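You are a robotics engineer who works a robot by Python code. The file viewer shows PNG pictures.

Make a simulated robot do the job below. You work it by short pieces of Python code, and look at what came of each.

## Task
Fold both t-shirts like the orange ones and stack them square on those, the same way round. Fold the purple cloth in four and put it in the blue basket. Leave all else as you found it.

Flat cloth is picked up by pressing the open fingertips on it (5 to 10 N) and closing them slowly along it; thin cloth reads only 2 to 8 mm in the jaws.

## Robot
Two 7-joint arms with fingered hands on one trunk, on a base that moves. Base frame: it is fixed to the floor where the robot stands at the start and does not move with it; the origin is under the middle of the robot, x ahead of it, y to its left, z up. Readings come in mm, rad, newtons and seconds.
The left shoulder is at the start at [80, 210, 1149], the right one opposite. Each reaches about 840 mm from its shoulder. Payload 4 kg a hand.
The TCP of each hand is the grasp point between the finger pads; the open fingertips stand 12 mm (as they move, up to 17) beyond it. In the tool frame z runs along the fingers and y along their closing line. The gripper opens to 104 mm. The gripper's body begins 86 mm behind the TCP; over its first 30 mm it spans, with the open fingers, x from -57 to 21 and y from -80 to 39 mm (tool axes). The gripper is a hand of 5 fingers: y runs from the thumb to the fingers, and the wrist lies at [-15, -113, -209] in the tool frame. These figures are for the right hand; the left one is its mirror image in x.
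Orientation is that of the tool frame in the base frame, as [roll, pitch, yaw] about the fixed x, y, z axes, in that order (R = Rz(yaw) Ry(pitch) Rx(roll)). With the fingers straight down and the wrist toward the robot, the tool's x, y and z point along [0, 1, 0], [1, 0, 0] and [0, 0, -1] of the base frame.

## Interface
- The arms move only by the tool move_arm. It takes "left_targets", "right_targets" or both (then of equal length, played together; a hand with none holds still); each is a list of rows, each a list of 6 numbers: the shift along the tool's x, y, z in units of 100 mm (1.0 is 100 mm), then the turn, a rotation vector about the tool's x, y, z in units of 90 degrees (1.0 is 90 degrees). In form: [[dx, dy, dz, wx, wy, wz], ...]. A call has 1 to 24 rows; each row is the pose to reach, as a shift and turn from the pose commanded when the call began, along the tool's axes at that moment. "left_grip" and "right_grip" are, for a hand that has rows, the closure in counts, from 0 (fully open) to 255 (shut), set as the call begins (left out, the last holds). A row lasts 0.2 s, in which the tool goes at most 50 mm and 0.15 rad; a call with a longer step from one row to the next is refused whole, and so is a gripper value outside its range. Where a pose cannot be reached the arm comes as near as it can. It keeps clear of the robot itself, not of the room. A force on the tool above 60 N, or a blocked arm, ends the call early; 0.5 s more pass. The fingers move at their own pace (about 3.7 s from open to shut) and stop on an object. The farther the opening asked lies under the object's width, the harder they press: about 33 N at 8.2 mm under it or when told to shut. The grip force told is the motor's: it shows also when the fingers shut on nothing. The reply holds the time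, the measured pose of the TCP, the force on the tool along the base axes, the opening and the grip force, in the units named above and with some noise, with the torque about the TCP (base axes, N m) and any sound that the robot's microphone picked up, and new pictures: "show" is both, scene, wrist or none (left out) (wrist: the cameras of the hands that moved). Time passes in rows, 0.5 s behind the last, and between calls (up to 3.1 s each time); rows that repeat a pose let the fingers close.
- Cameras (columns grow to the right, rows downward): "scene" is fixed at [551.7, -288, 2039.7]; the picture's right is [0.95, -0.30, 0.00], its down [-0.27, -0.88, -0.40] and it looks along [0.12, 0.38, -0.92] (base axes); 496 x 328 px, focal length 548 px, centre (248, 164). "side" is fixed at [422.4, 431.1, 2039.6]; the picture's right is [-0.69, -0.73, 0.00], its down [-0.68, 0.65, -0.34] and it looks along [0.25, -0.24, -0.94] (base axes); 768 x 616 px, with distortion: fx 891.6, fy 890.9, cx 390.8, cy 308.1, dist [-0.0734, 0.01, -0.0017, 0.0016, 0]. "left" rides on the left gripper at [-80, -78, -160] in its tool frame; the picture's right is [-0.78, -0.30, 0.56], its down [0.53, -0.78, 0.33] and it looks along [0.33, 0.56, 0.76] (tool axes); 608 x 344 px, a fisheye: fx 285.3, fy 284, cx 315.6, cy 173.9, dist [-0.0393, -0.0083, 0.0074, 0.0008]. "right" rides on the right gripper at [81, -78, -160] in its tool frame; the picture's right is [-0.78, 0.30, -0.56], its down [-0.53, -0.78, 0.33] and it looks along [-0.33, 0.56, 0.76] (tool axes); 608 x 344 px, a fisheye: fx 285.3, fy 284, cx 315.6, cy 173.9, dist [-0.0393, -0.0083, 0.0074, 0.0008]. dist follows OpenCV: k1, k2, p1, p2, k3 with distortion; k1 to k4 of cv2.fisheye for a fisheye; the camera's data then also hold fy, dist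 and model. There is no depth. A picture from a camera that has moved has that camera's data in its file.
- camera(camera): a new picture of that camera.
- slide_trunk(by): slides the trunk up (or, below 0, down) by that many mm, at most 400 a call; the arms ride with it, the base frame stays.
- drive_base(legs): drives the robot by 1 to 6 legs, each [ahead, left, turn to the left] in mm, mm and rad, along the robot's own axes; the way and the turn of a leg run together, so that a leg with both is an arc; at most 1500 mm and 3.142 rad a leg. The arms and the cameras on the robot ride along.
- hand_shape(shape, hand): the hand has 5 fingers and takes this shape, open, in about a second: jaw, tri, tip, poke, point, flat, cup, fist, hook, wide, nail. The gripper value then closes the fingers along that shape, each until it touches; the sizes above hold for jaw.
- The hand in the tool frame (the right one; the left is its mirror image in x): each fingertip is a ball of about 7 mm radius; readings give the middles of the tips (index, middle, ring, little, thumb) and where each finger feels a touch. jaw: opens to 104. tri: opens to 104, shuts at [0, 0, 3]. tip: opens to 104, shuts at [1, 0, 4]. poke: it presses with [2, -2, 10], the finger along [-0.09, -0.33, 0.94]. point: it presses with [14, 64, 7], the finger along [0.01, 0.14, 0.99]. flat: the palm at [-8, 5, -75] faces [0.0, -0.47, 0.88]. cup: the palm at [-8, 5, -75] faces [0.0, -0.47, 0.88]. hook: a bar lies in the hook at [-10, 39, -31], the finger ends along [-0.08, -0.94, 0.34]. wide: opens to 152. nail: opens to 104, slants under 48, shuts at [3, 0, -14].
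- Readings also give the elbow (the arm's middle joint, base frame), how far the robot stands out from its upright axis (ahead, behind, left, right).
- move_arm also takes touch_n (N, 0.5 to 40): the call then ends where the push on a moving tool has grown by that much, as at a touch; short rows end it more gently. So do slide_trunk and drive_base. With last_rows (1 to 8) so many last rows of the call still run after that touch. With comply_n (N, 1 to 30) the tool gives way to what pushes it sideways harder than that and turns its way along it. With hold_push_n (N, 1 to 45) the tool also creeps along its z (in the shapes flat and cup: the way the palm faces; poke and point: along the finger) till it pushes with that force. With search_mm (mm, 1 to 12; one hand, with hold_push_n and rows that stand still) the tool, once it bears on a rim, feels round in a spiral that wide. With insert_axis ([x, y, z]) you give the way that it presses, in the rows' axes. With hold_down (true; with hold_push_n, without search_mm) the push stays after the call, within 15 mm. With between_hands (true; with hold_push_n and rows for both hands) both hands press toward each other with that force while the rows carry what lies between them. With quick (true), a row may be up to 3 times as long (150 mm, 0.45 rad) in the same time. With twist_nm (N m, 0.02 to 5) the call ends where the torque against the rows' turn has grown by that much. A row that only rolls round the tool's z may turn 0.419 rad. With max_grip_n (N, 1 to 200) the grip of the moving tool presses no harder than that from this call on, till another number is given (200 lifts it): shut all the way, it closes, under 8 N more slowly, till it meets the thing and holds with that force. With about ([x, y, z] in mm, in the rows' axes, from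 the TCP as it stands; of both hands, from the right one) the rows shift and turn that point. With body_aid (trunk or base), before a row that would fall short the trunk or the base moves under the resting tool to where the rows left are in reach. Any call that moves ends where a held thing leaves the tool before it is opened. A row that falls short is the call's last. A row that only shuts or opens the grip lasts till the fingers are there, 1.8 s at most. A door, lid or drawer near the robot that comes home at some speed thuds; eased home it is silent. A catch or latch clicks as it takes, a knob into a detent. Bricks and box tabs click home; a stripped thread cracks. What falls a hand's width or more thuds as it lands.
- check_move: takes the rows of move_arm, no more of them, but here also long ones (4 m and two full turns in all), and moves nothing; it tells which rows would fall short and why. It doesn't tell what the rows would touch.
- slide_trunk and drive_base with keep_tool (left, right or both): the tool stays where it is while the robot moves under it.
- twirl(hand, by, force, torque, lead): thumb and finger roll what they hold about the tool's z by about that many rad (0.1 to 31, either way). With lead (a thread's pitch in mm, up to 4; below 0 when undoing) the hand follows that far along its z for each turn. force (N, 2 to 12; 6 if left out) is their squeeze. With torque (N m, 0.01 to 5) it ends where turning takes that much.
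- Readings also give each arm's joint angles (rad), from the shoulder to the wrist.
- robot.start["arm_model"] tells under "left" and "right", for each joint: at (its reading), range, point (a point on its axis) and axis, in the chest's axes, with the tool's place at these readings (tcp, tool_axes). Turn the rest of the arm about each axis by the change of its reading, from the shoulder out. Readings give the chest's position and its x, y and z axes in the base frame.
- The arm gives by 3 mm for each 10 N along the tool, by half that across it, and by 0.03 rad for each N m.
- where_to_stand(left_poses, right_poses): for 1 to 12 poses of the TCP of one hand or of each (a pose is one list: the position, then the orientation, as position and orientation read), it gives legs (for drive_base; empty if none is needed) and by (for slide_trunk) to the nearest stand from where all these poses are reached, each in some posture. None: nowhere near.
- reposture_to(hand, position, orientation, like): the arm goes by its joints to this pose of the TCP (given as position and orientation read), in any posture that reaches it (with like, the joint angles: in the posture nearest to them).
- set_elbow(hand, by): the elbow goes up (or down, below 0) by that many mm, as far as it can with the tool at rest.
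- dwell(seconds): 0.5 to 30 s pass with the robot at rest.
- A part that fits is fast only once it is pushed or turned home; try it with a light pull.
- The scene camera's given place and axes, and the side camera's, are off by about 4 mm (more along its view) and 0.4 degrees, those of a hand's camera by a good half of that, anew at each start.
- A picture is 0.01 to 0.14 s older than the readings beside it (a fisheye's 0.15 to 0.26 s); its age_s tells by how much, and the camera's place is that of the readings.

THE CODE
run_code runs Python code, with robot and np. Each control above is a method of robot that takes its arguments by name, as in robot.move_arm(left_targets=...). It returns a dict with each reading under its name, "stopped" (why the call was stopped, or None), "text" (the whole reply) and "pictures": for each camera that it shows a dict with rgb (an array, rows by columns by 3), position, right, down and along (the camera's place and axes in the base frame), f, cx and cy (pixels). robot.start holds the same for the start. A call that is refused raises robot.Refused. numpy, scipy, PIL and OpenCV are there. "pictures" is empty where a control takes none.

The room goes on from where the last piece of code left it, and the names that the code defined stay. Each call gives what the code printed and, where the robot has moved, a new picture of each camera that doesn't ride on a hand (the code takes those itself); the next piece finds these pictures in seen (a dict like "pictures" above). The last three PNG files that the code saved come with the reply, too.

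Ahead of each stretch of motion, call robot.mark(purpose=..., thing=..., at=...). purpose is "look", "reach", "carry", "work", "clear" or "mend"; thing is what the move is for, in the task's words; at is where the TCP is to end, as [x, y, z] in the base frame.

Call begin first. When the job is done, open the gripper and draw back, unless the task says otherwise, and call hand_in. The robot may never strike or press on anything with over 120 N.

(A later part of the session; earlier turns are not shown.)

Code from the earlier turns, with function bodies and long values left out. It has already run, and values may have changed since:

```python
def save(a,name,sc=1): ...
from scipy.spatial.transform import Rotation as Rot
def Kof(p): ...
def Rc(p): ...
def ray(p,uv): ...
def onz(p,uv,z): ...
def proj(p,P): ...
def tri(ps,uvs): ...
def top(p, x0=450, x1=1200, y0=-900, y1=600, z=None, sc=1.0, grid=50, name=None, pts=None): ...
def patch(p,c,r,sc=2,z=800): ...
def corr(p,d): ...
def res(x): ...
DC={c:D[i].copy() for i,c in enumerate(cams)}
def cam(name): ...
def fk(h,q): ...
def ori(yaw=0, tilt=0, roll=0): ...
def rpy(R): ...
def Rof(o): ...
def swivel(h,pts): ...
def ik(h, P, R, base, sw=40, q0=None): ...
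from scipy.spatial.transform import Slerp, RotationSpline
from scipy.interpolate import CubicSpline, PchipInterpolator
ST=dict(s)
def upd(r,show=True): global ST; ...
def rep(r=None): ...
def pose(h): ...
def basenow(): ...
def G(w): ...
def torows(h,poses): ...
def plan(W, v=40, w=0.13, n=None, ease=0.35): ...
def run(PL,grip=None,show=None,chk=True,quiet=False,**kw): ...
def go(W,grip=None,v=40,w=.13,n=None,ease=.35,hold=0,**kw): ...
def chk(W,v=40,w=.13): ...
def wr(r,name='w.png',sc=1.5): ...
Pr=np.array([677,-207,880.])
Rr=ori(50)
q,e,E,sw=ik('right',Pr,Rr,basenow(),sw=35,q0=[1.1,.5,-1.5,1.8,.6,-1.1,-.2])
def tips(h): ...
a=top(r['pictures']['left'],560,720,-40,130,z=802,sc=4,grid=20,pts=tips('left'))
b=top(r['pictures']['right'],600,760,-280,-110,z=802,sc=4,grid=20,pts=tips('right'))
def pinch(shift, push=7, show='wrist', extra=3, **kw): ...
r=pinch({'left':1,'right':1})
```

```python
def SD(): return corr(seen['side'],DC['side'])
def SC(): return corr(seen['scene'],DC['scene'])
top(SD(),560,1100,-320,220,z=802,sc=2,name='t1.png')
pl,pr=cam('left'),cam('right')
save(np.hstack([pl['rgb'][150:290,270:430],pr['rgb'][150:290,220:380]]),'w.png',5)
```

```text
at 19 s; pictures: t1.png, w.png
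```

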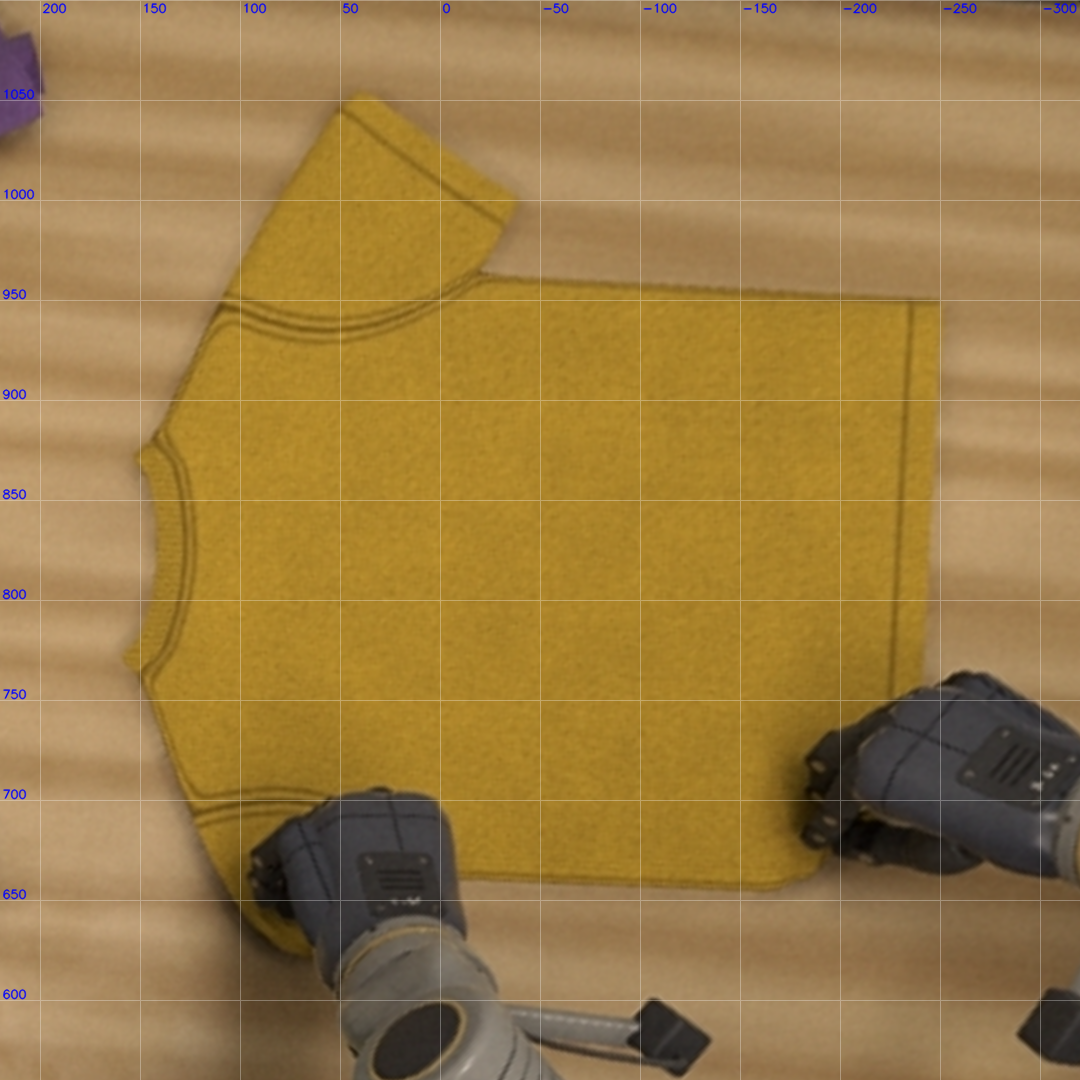

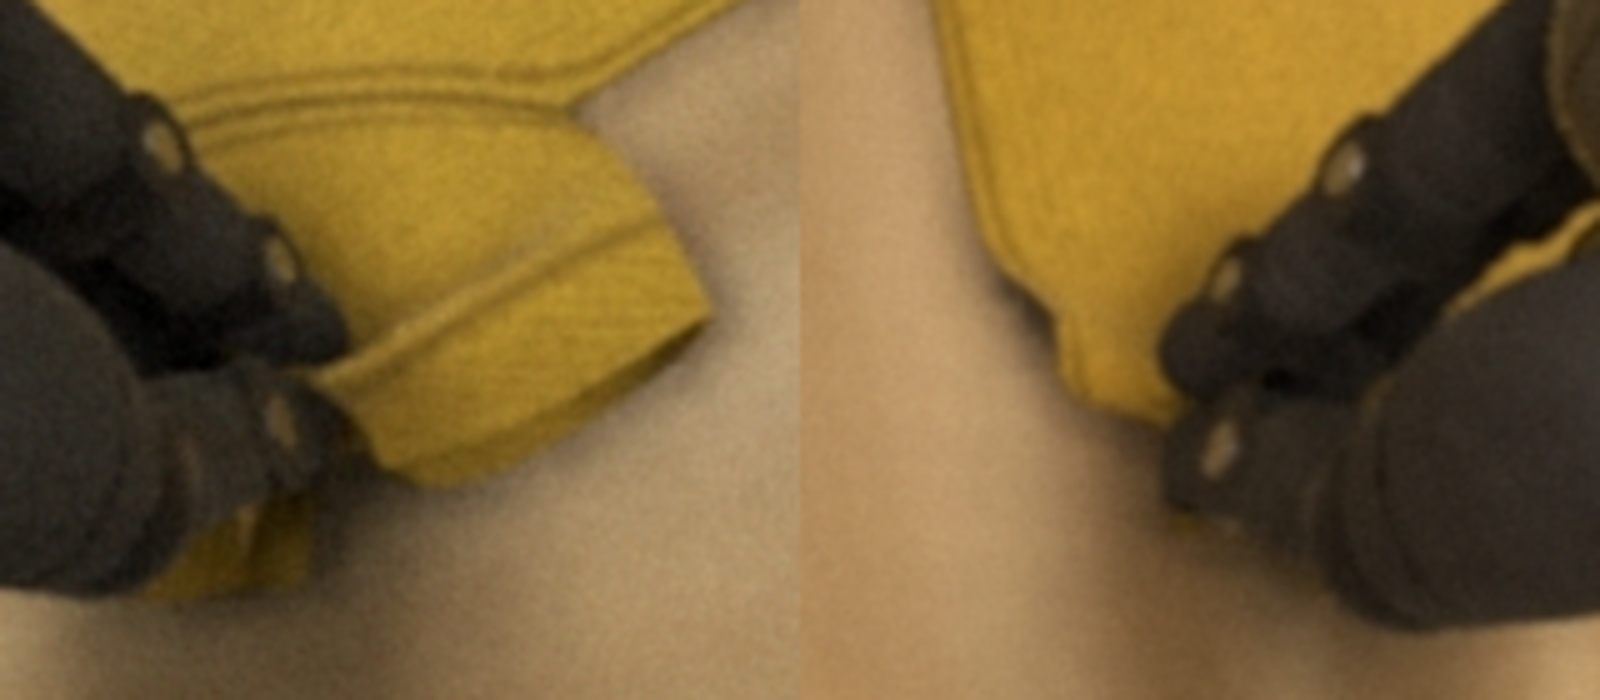

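```python
W1={'left':[((675,50,850),ori(0,-5)),((728,47,880),ori(0,-18))],'right':[((695,-196,828),ori(42,-5)),((716,-198,842),ori(22,-18))]}
r=go(W1,v=22,show='wrist');wr(r)
```

```text
t 20.9 stopped None base [236.6, -81.9, 0.004] chest [240.9, -84.5, 1229.8]
  l [728.2, 48.5, 877.5] F [-0.8, 0.6, -1.2] w 0.0 g 32.9 el [470.0, 244.0, 1000.0] q [0.56, 0.73, -1.1, 1.6, 0.47, -1.64, 0.63]
  r [715.9, -197.5, 838.8] F [-2.6, 0.5, -0.3] w 0.0 g 33.4 el [453.0, -407.0, 986.0] q [0.6, 0.65, -1.15, 1.56, 0.52, -1.48, 0.24]
   {"left joints allow a turn about the tool's z of": [2.269, -2.094], "right joints allow a turn about the tool's z of": [1.222, -2.094]}
at 21 s; pictures: scene, side, w.png
```

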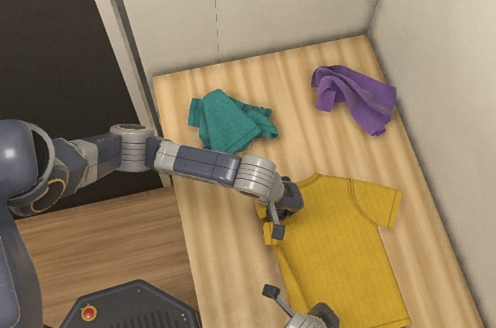

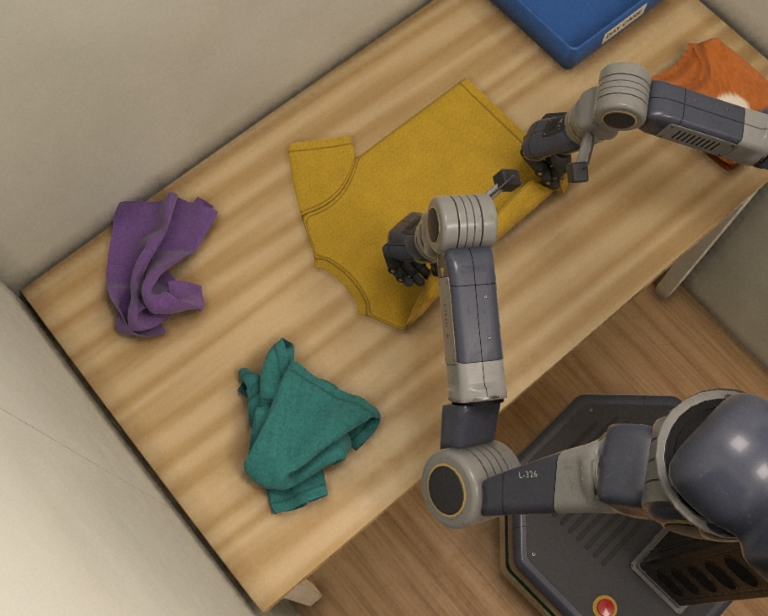

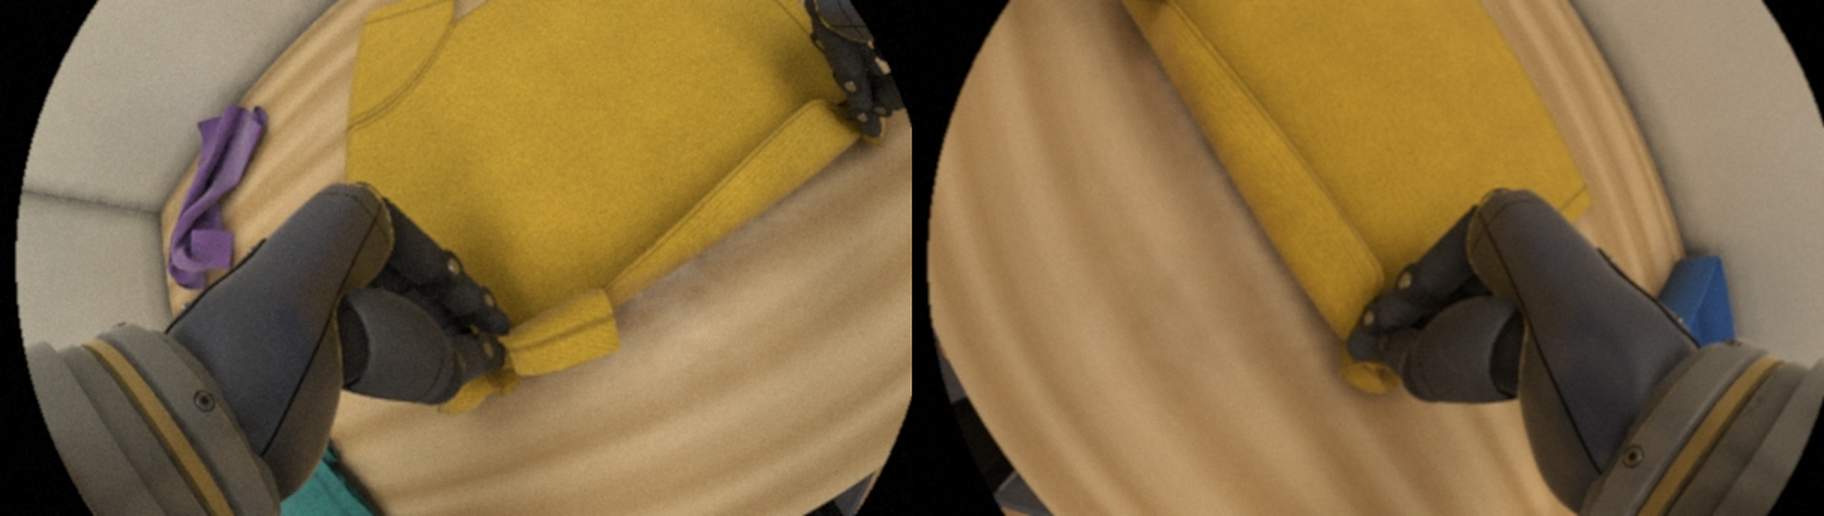

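```python
W1={'left':[((785,45,862),ori(0,-28)),((818,43,828),ori(0,-35))],'right':[((745,-199,836),ori(10,-28)),((762,-200,824),ori(0,-35))]}
r=go(W1,v=22,show='wrist');wr(r)
```

```text
t 22.4 stopped None base [236.6, -81.9, 0.004] chest [242.1, -84.8, 1229.8]
  l [819.0, 42.4, 827.2] F [-0.1, 1.5, 1.7] w 0.0 g 33.4 el [567.0, 177.0, 1071.0] q [0.14, 1.05, -0.91, 0.66, 0.74, -1.47, 0.36]
  r [762.4, -200.1, 824.2] F [-4.0, 0.1, 0.2] w 0.0 g 33.2 el [530.0, -370.0, 1030.0] q [0.27, 0.88, -0.95, 1.03, 0.66, -1.59, 0.5]
   {"left joints allow a turn about the tool's z of": [0.698, -0.698], "right joints allow a turn about the tool's z of": [1.222, -1.222]}
at 23 s; pictures: scene, side, w.png
```

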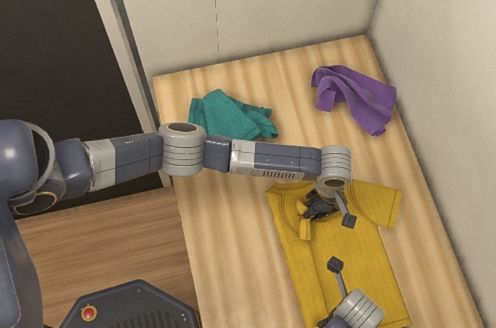

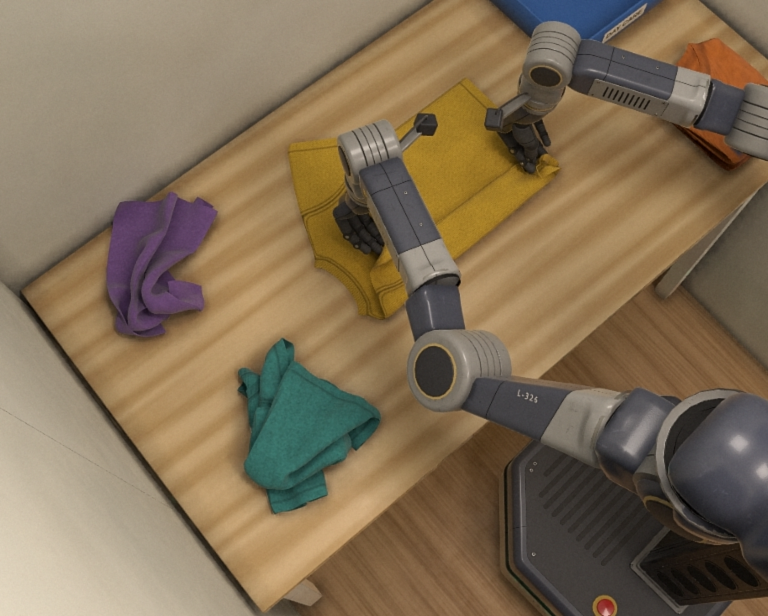

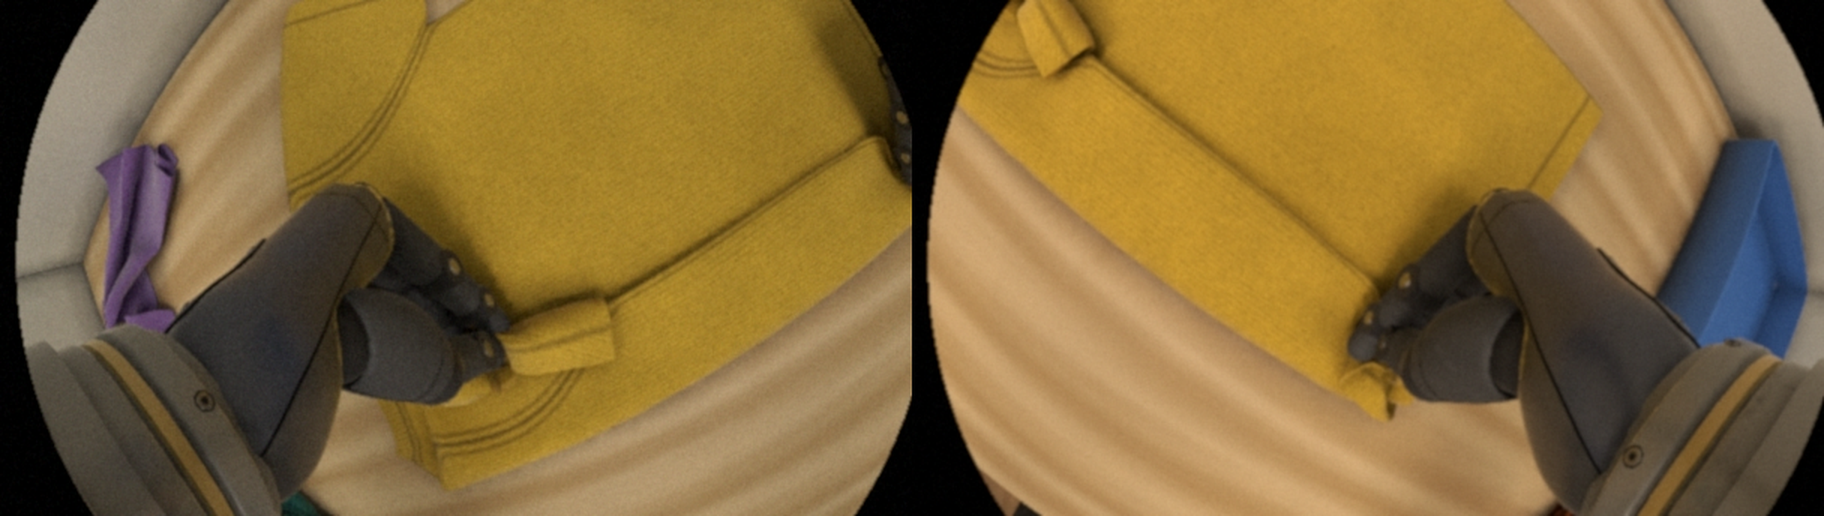

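```python
a=top(SD(),600,1100,-320,220,z=805,sc=1.5);b=top(SC(),600,1100,-320,220,z=805,sc=1.5);save(np.hstack([a,b]),'t1.png')
a=top(cam('left'),600,1100,-320,220,z=805,sc=1.5);b=top(cam('right'),600,1100,-320,220,z=805,sc=1.5);save(np.hstack([a,b]),'t2.png')
```

```text
at 26 s; pictures: t1.png, t2.png
```

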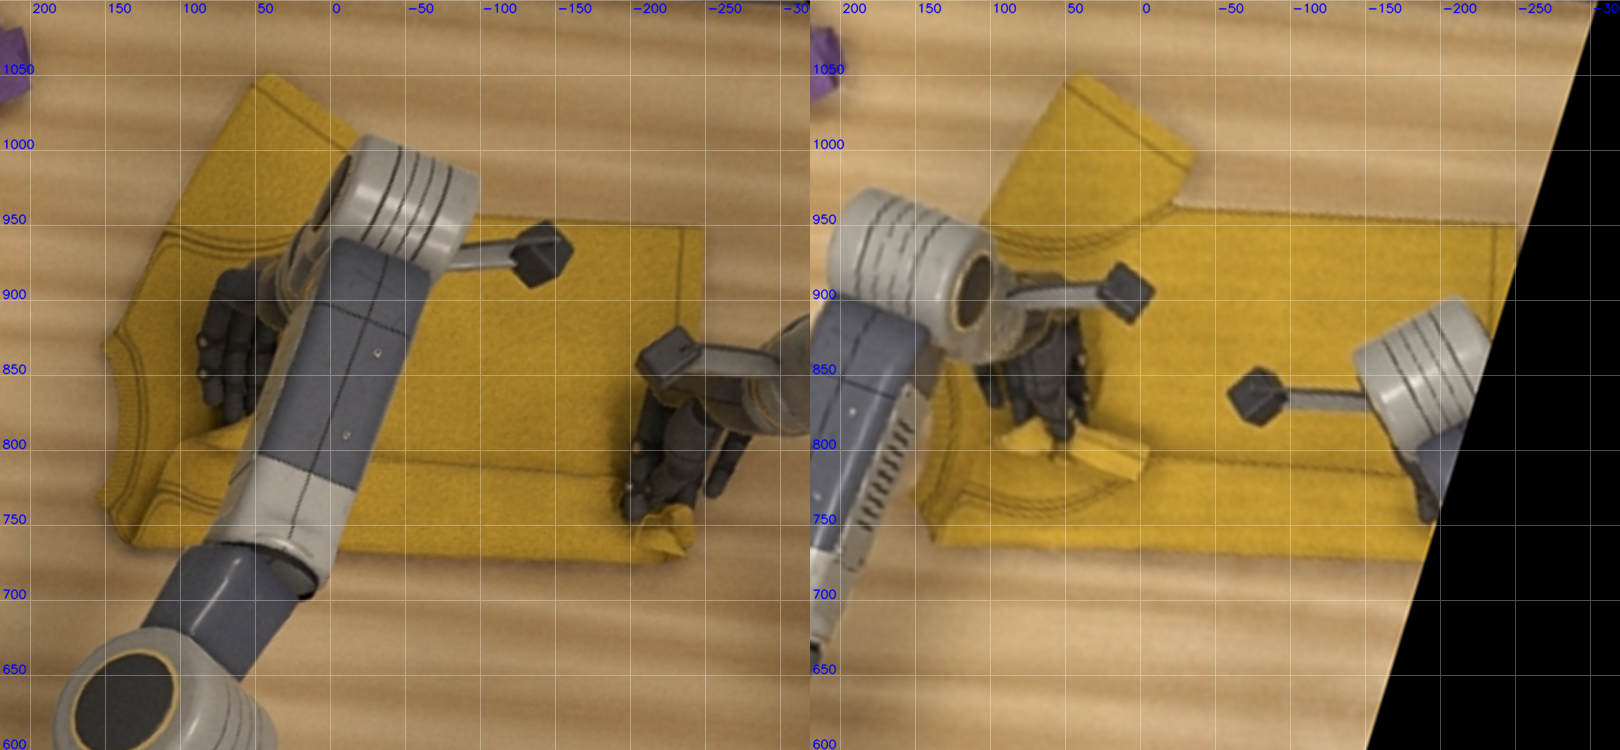

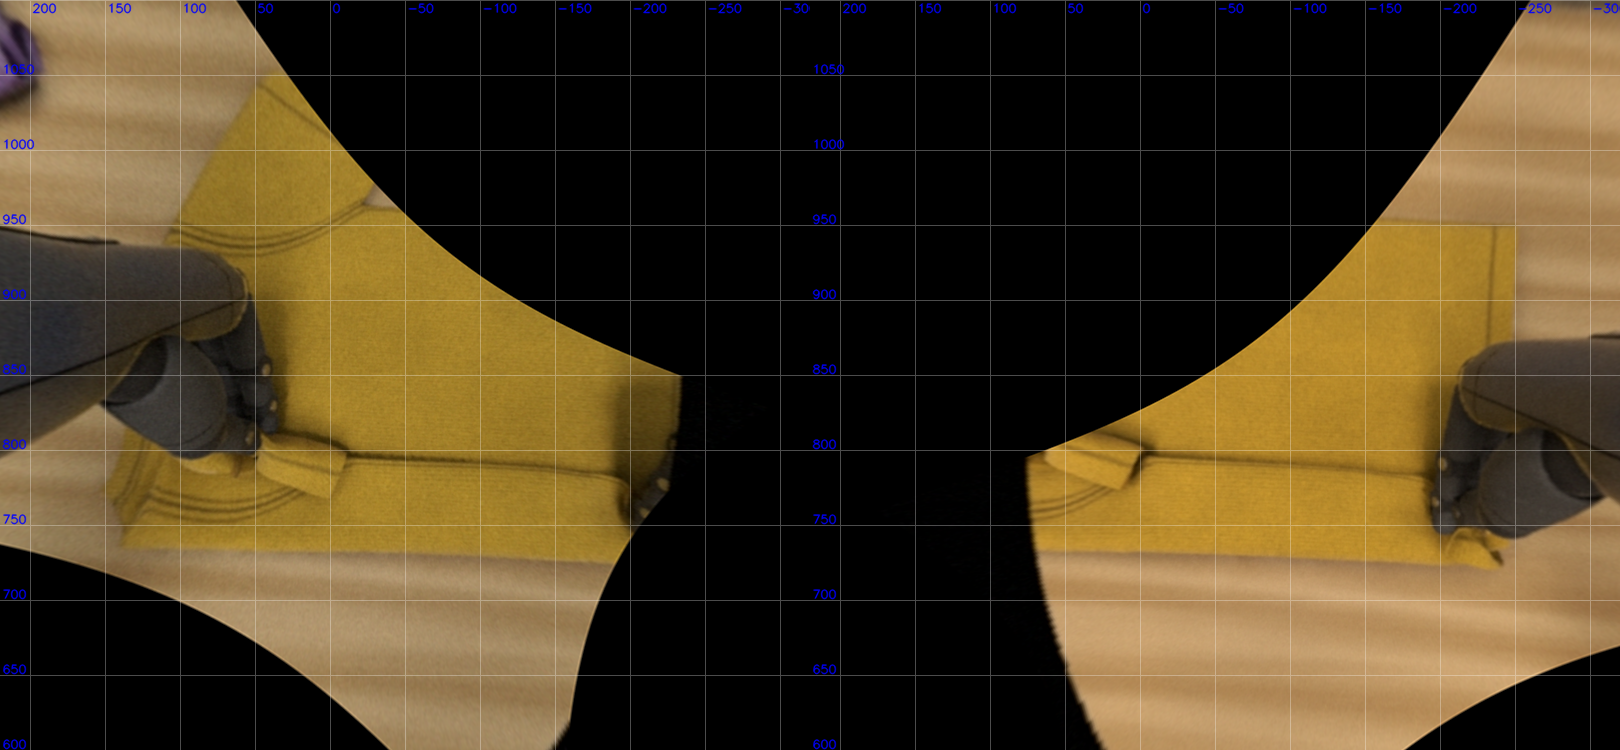

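```python
robot.mark(purpose='clear',thing='yellow t-shirt',at=[900,40,880])
W1={'left':[((824,43,833),ori(0,-35)),((850,42,838),ori(0,-28)),((905,38,880),ori(0,0))],'right':[((767,-200,830),ori(0,-35)),((790,-202,836),ori(0,-28)),((835,-215,880),ori(-15,0))]}
r=go({h:L[:1] for h,L in W1.items()},grip={'left':30,'right':30},n=5,quiet=True)
r=go({h:L[1:] for h,L in W1.items()},v=25,show='wrist');wr(r)
```

```text
t 29.9 stopped None base [236.6, -81.9, 0.004] chest [241.4, -84.5, 1229.7]
  l [905.0, 37.7, 881.1] F [-0.5, 1.1, 0.1] w 30.6 g 0.1 el [539.0, 215.0, 1048.0] q [0.31, 0.96, -1.02, 1.07, 0.42, -1.12, 0.6]
  r [835.2, -214.8, 880.1] F [-0.3, 0.6, 0.7] w 29.2 g 0.1 el [502.0, -393.0, 1013.0] q [0.41, 0.79, -1.08, 1.4, 0.18, -1.39, 0.93]
   {"left joints allow a turn about the tool's z of": [1.396, -1.222], "right joints allow a turn about the tool's z of": [1.745, -2.269]}
at 30 s; pictures: scene, side, w.png
```

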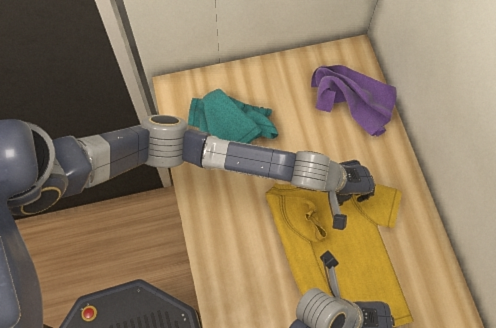

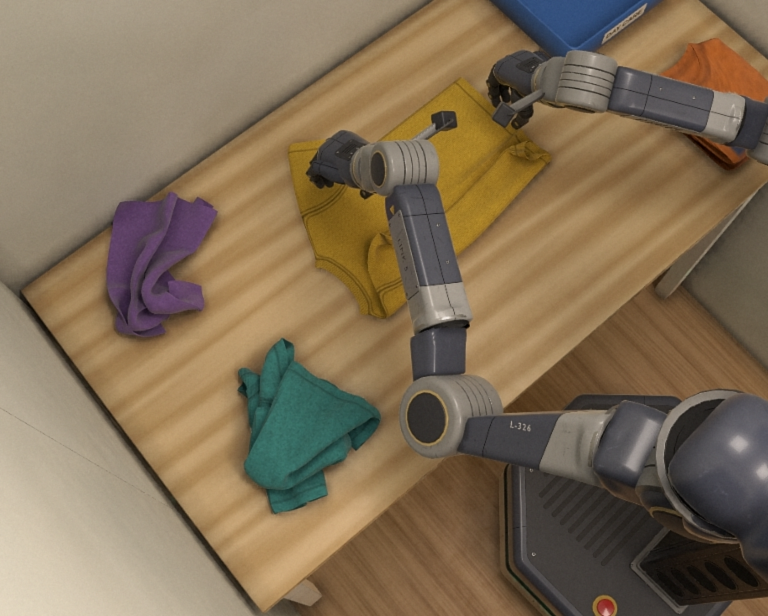

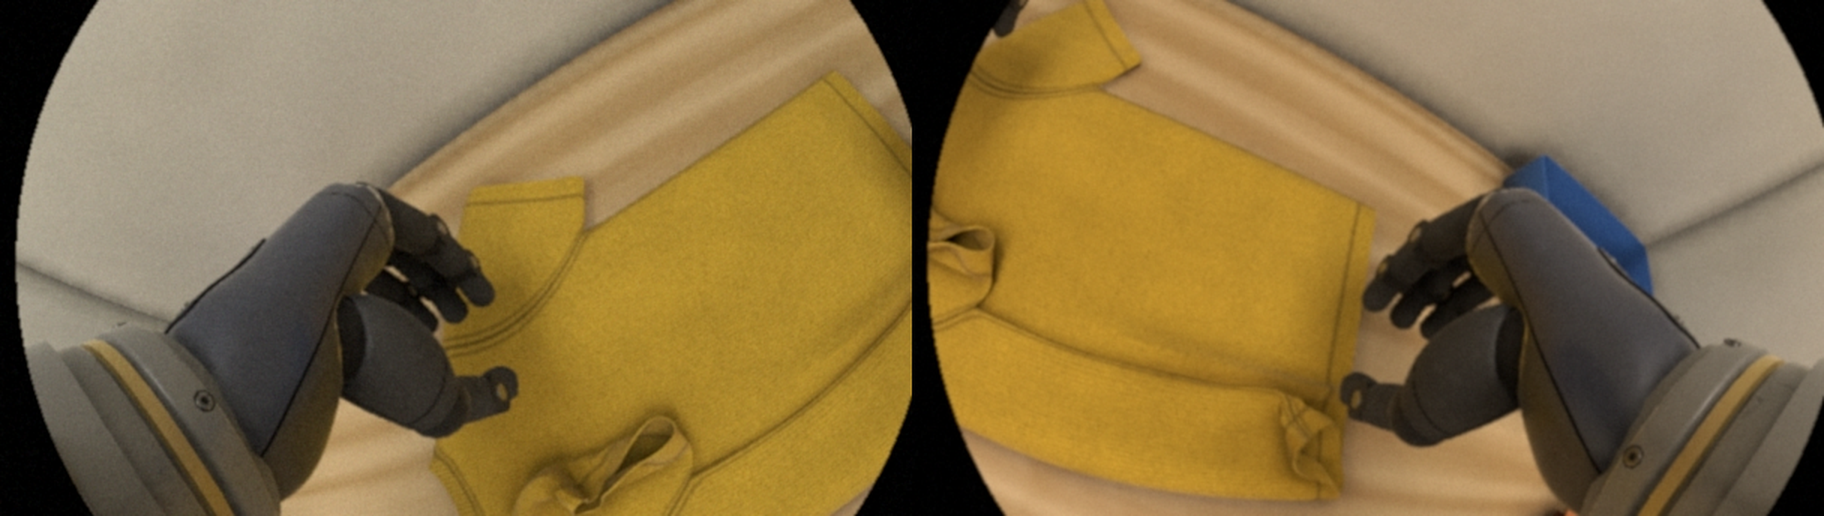

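```python
def four(x0,x1,y0,y1,z=805,sc=1.5,grid=50):
    a=top(SD(),x0,x1,y0,y1,z=z,sc=sc,grid=grid);b=top(SC(),x0,x1,y0,y1,z=z,sc=sc,grid=grid);save(np.hstack([a,b]),'t1.png')
    a=top(cam('left'),x0,x1,y0,y1,z=z,sc=sc,grid=grid);b=top(cam('right'),x0,x1,y0,y1,z=z,sc=sc,grid=grid);save(np.hstack([a,b]),'t2.png')
four(680,1080,-290,190,sc=2)
pl,pr=cam('left'),cam('right')
save(np.hstack([pl['rgb'][230:344,320:480],pr['rgb'][230:344,190:350]]),'w.png',5)
```

```text
at 30 s; pictures: t1.png, t2.png, w.png
```

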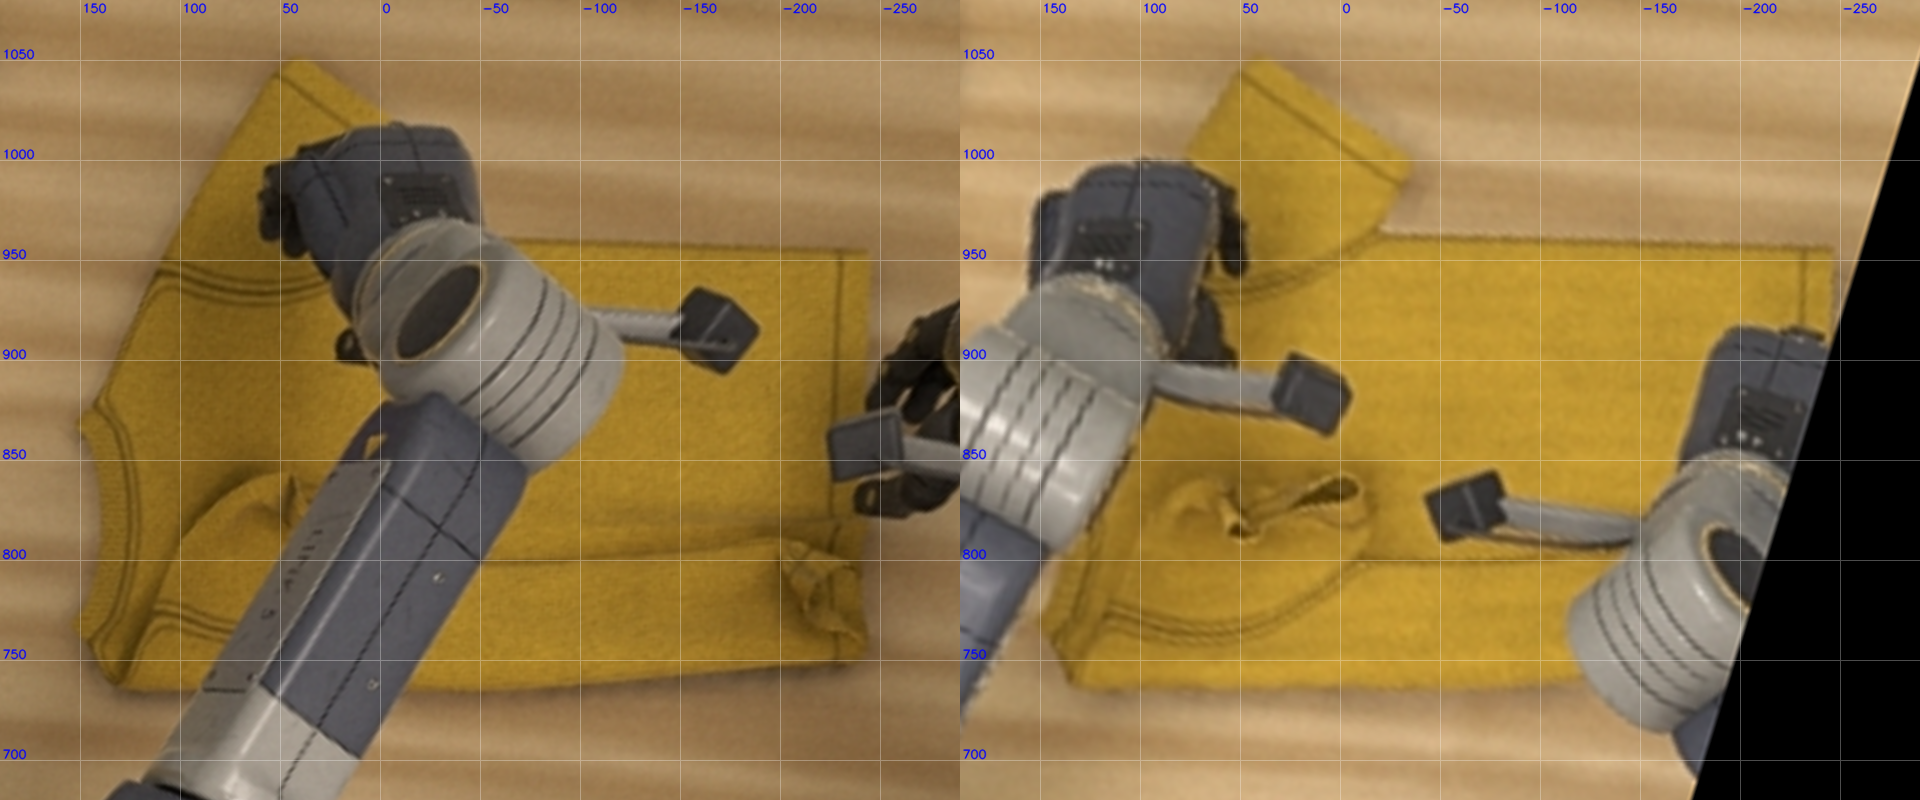

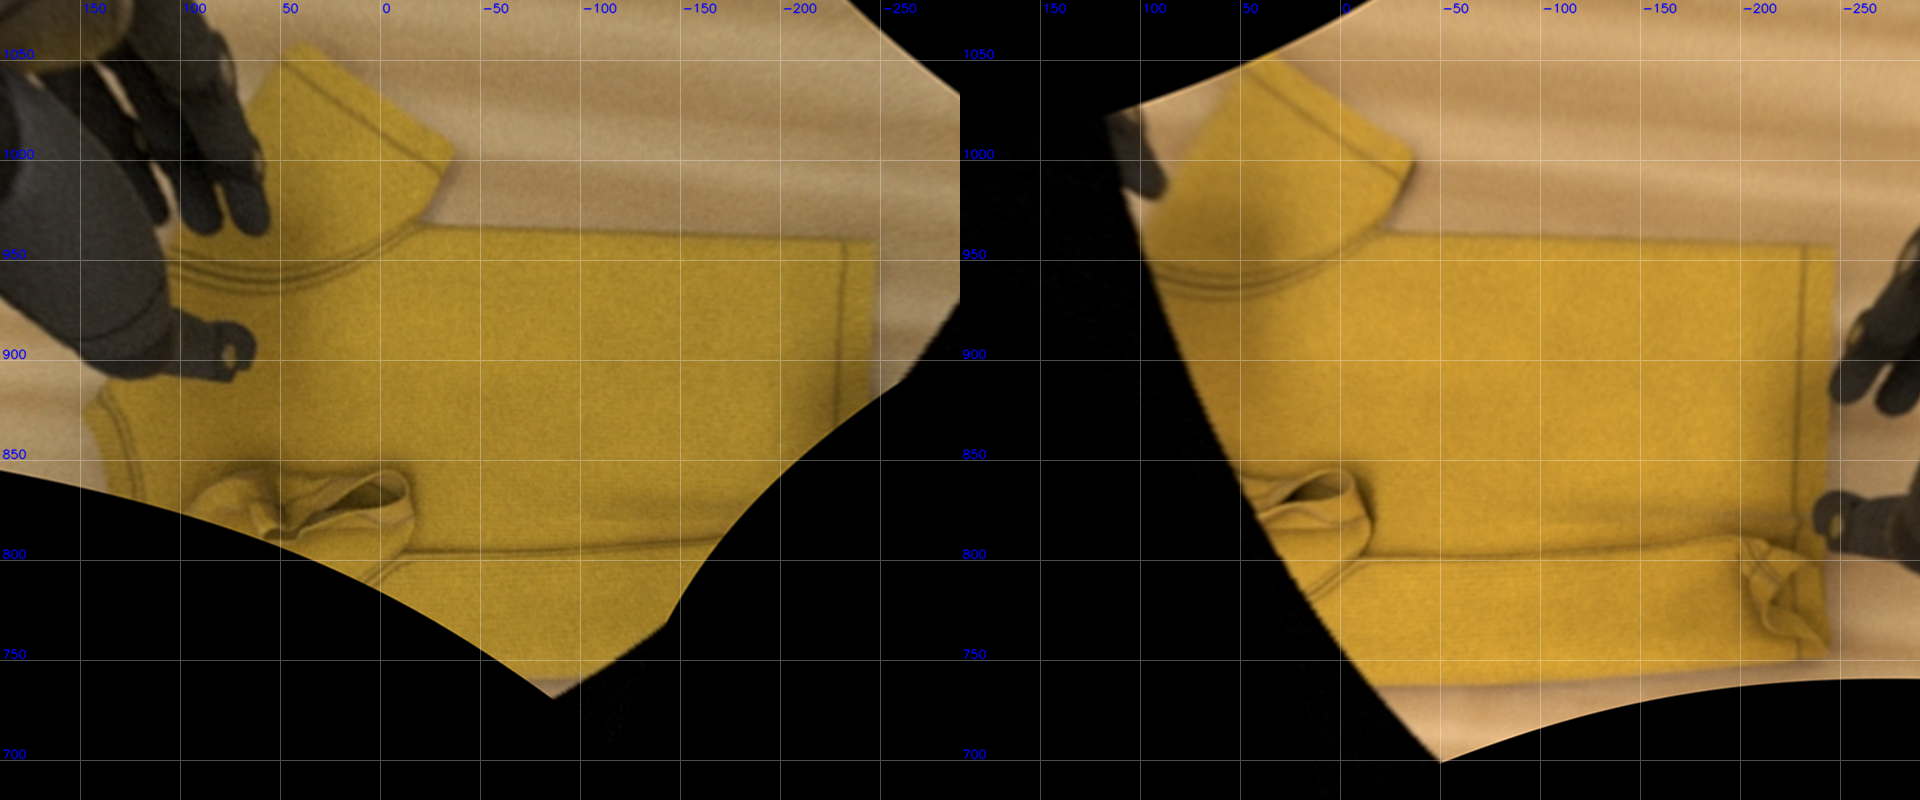

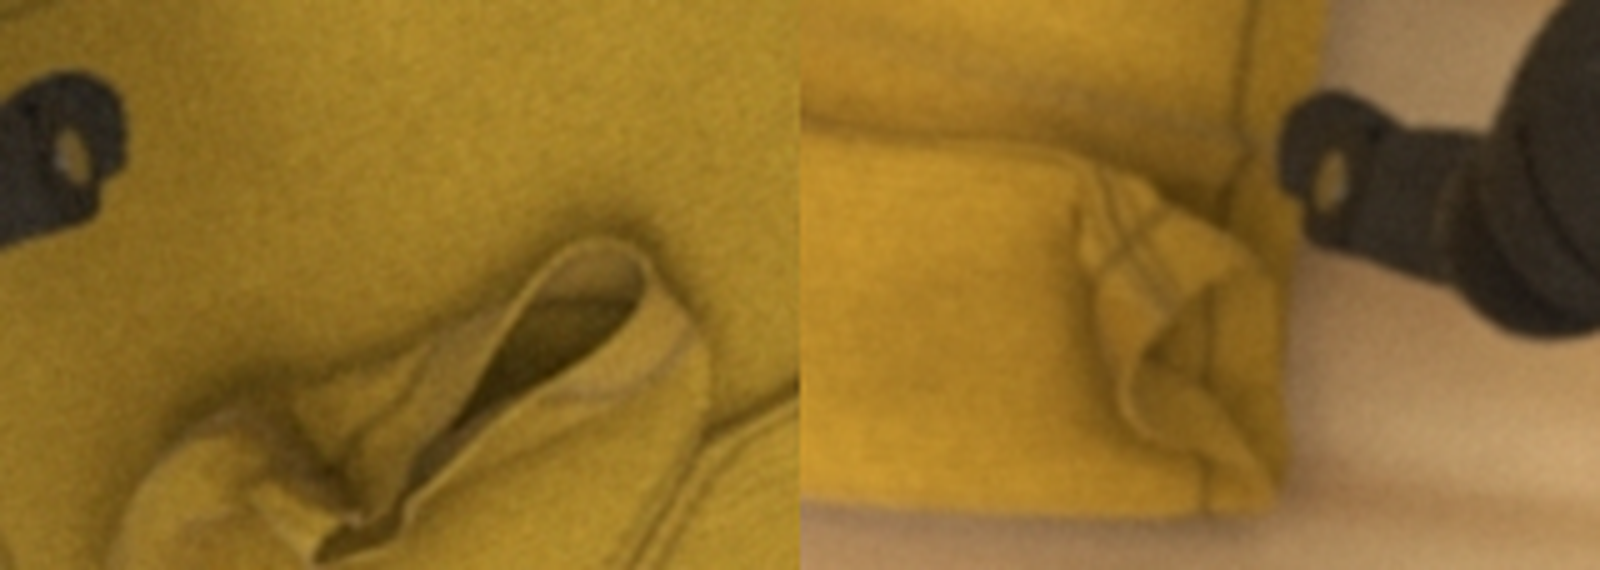

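```python
def thumb_t(w): return np.array([0,-(w/2+8),3.4-1.3*max(0,w-50)/54])
def stroke_rows(h,yaw,w1,drag=(0,0),N=None,clr=3.5,w0=None):
    # thumb stays (plus drag), fingers glide outward 'clr' mm higher
    P,R=pose(h);w0=ST[h+'_gripper_width'] if w0 is None else w0
    T0=P+R@thumb_t(w0);L=[]
    for i in range(N):
        w=min(w1,w0+5.6*(i+1.7));t=min(8,np.degrees((clr+1)/(w+15)));Rn=ori(yaw,t)
        f=min(1,(i+1)/(N*.7))
        L.append((T0+np.array([drag[0]*f,drag[1]*f,0])-Rn@thumb_t(w),Rn))
    return L
robot.mark(purpose='mend',thing='yellow t-shirt: smooth sleeve end and hem corner',at=[780,38,818])
r=go({'left':[((810,36,872),ori(0,5)),((778,34,845),ori(0,8)),((776,34,823),ori(0,8))],'right':[((790,-190,868),ori(-35,5)),((770,-178,842),ori(-45,8)),((769,-177,823),ori(-45,8))]},grip={'left':4,'right':4},v=25,quiet=True)
r=go({h:[pose(h)] for h in('left','right')},n=5,hold_push_n=5,show='wrist');wr(r)
```

```text
t 33.5 stopped None base [236.6, -81.9, 0.004] chest [240.4, -84.1, 1229.0]
  l [775.6, 34.0, 819.1] F [-1.8, 1.5, 1.9] w 3.2 g 0.0 el [395.0, 226.0, 957.0] q [0.75, 0.45, -1.33, 1.6, -0.04, -1.06, 0.71]
  r [769.1, -176.9, 818.6] F [-0.2, -0.6, 2.1] w 4.7 g 0.0 el [485.0, -332.0, 982.0] q [0.12, 0.63, -1.11, 1.31, -0.23, -1.7, 1.64]
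   {"left joints allow a turn about the tool's z of": [3.491, -0.524], "right joints allow a turn about the tool's z of": [1.745, -4.189]}
at 34 s; pictures: scene, side, w.png
```

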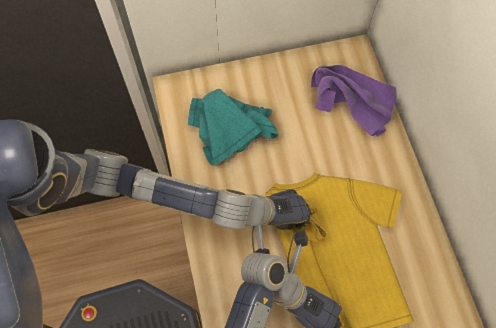

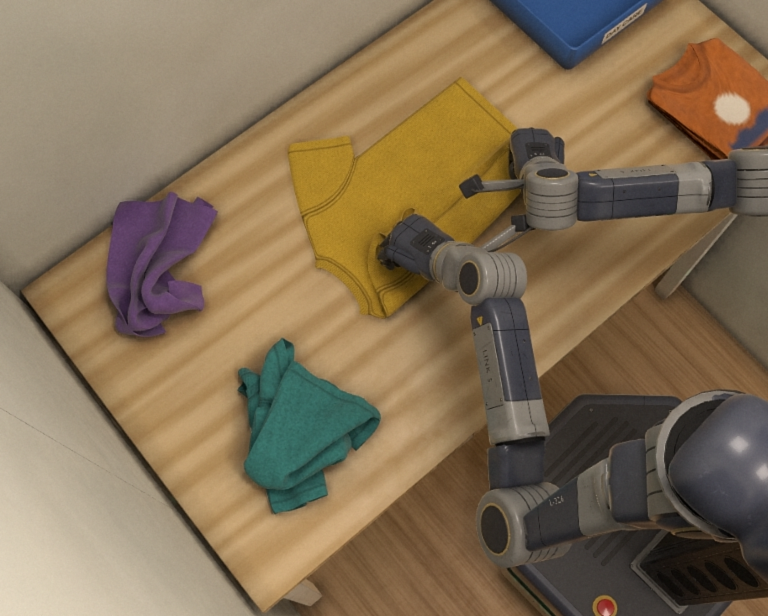

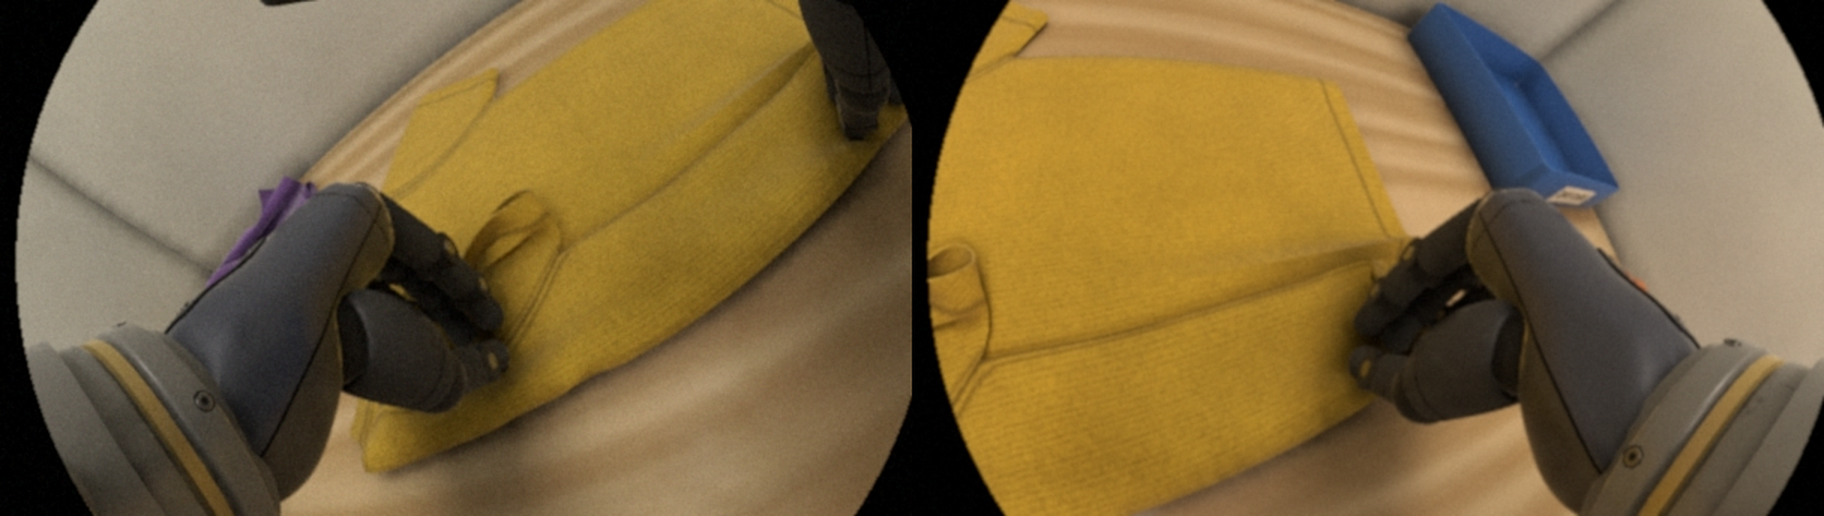

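```python
r=go({h:[pose(h)] for h in('left','right')},n=3,hold_push_n=6)
PL={'left':stroke_rows('left',0,100,N=17),'right':stroke_rows('right',-45,85,drag=(-20,0),N=17)}
r=run(PL,grip={'left':100,'right':85},show='wrist');wr(r)
```

```text
t 37.2 stopped None base [236.6, -81.9, 0.004] chest [239.9, -84.1, 1229.1]
  l [775.9, 34.6, 816.3] F [-1.7, 2.2, 2.8] w 3.2 g 0.0 el [395.0, 225.0, 956.0] q [0.75, 0.44, -1.33, 1.58, -0.05, -1.05, 0.71]
  r [768.9, -176.8, 816.5] F [0.0, -1.8, 3.6] w 5.0 g 0.0 el [484.0, -332.0, 981.0] q [0.12, 0.63, -1.11, 1.3, -0.23, -1.69, 1.64]
   {"left joints allow a turn about the tool's z of": [3.491, -0.524], "right joints allow a turn about the tool's z of": [1.745, -4.189]}
t 41.1 stopped None base [236.6, -81.9, 0.004] chest [240.6, -84.1, 1229.1]
  l [824.5, 34.8, 816.2] F [-1.5, 0.6, 1.6] w 97.9 g 0.2 el [464.0, 230.0, 988.1] q [0.51, 0.66, -1.18, 1.35, 0.18, -1.08, 0.71]
  r [778.5, -206.1, 816.2] F [0.6, 1.4, 3.8] w 85.3 g 0.1 el [477.0, -349.0, 980.0] q [0.23, 0.62, -1.06, 1.33, -0.15, -1.64, 1.52]
   {"left joints allow a turn about the tool's z of": [1.92, -1.92], "right joints allow a turn about the tool's z of": [1.745, -3.491]}
at 41 s; pictures: scene, side, w.png
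```

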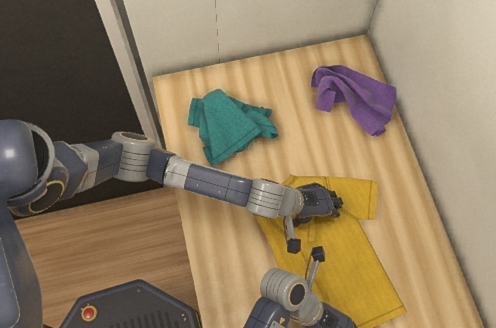

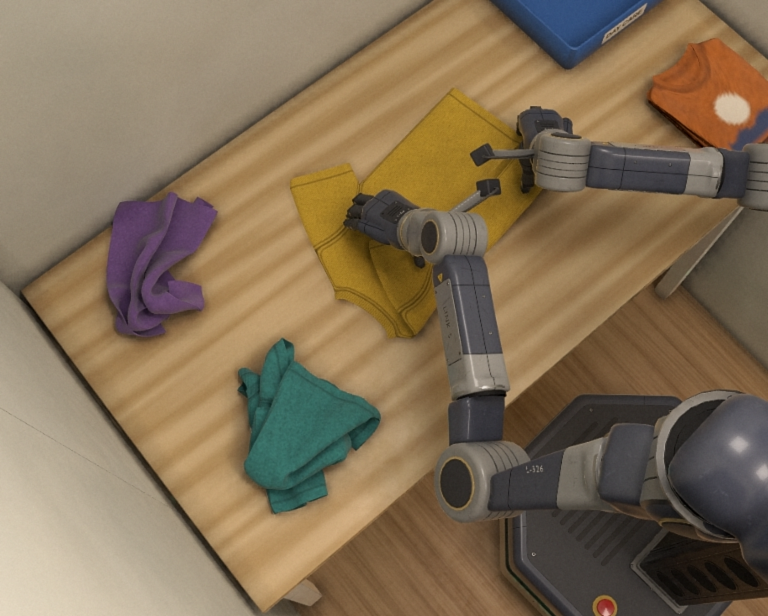

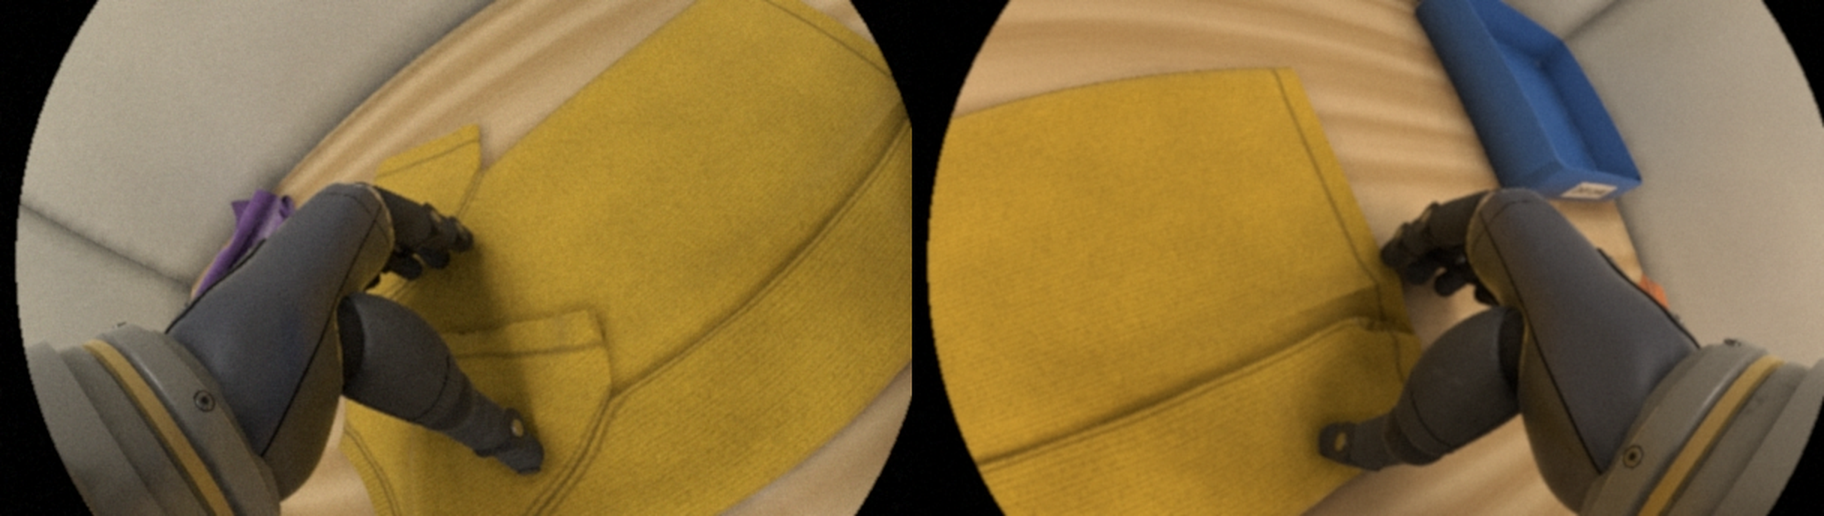

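```python
robot.mark(purpose='reach',thing='yellow t-shirt far sleeve and hem corner',at=[960,40,880])
Pl,Rl=pose('left');Pr,Rr=pose('right')
r=go({'left':[(Pl+[2,0,25],Rl),((940,50,885),ori(0,0))],'right':[(Pr+[0,0,25],Rr),((870,-235,885),ori(-20,0))]},v=30,grip={'left':60,'right':50},show='wrist');wr(r)
```

```text
t 42.8 stopped None base [236.6, -81.9, 0.004] chest [241.5, -84.6, 1230.1]
  l [940.0, 49.3, 885.6] F [-0.9, 1.2, 0.6] w 59.8 g 0.0 el [558.0, 205.0, 1069.0] q [0.25, 1.04, -0.98, 0.88, 0.5, -1.03, 0.52]
  r [869.3, -235.0, 884.9] F [-1.4, -1.5, -1.1] w 49.0 g 0.1 el [518.0, -383.0, 1023.0] q [0.35, 0.85, -0.98, 1.25, 0.16, -1.36, 0.95]
   {"left joints allow a turn about the tool's z of": [1.047, -1.047], "right joints allow a turn about the tool's z of": [1.396, -2.094]}
at 43 s; pictures: scene, side, w.png
```

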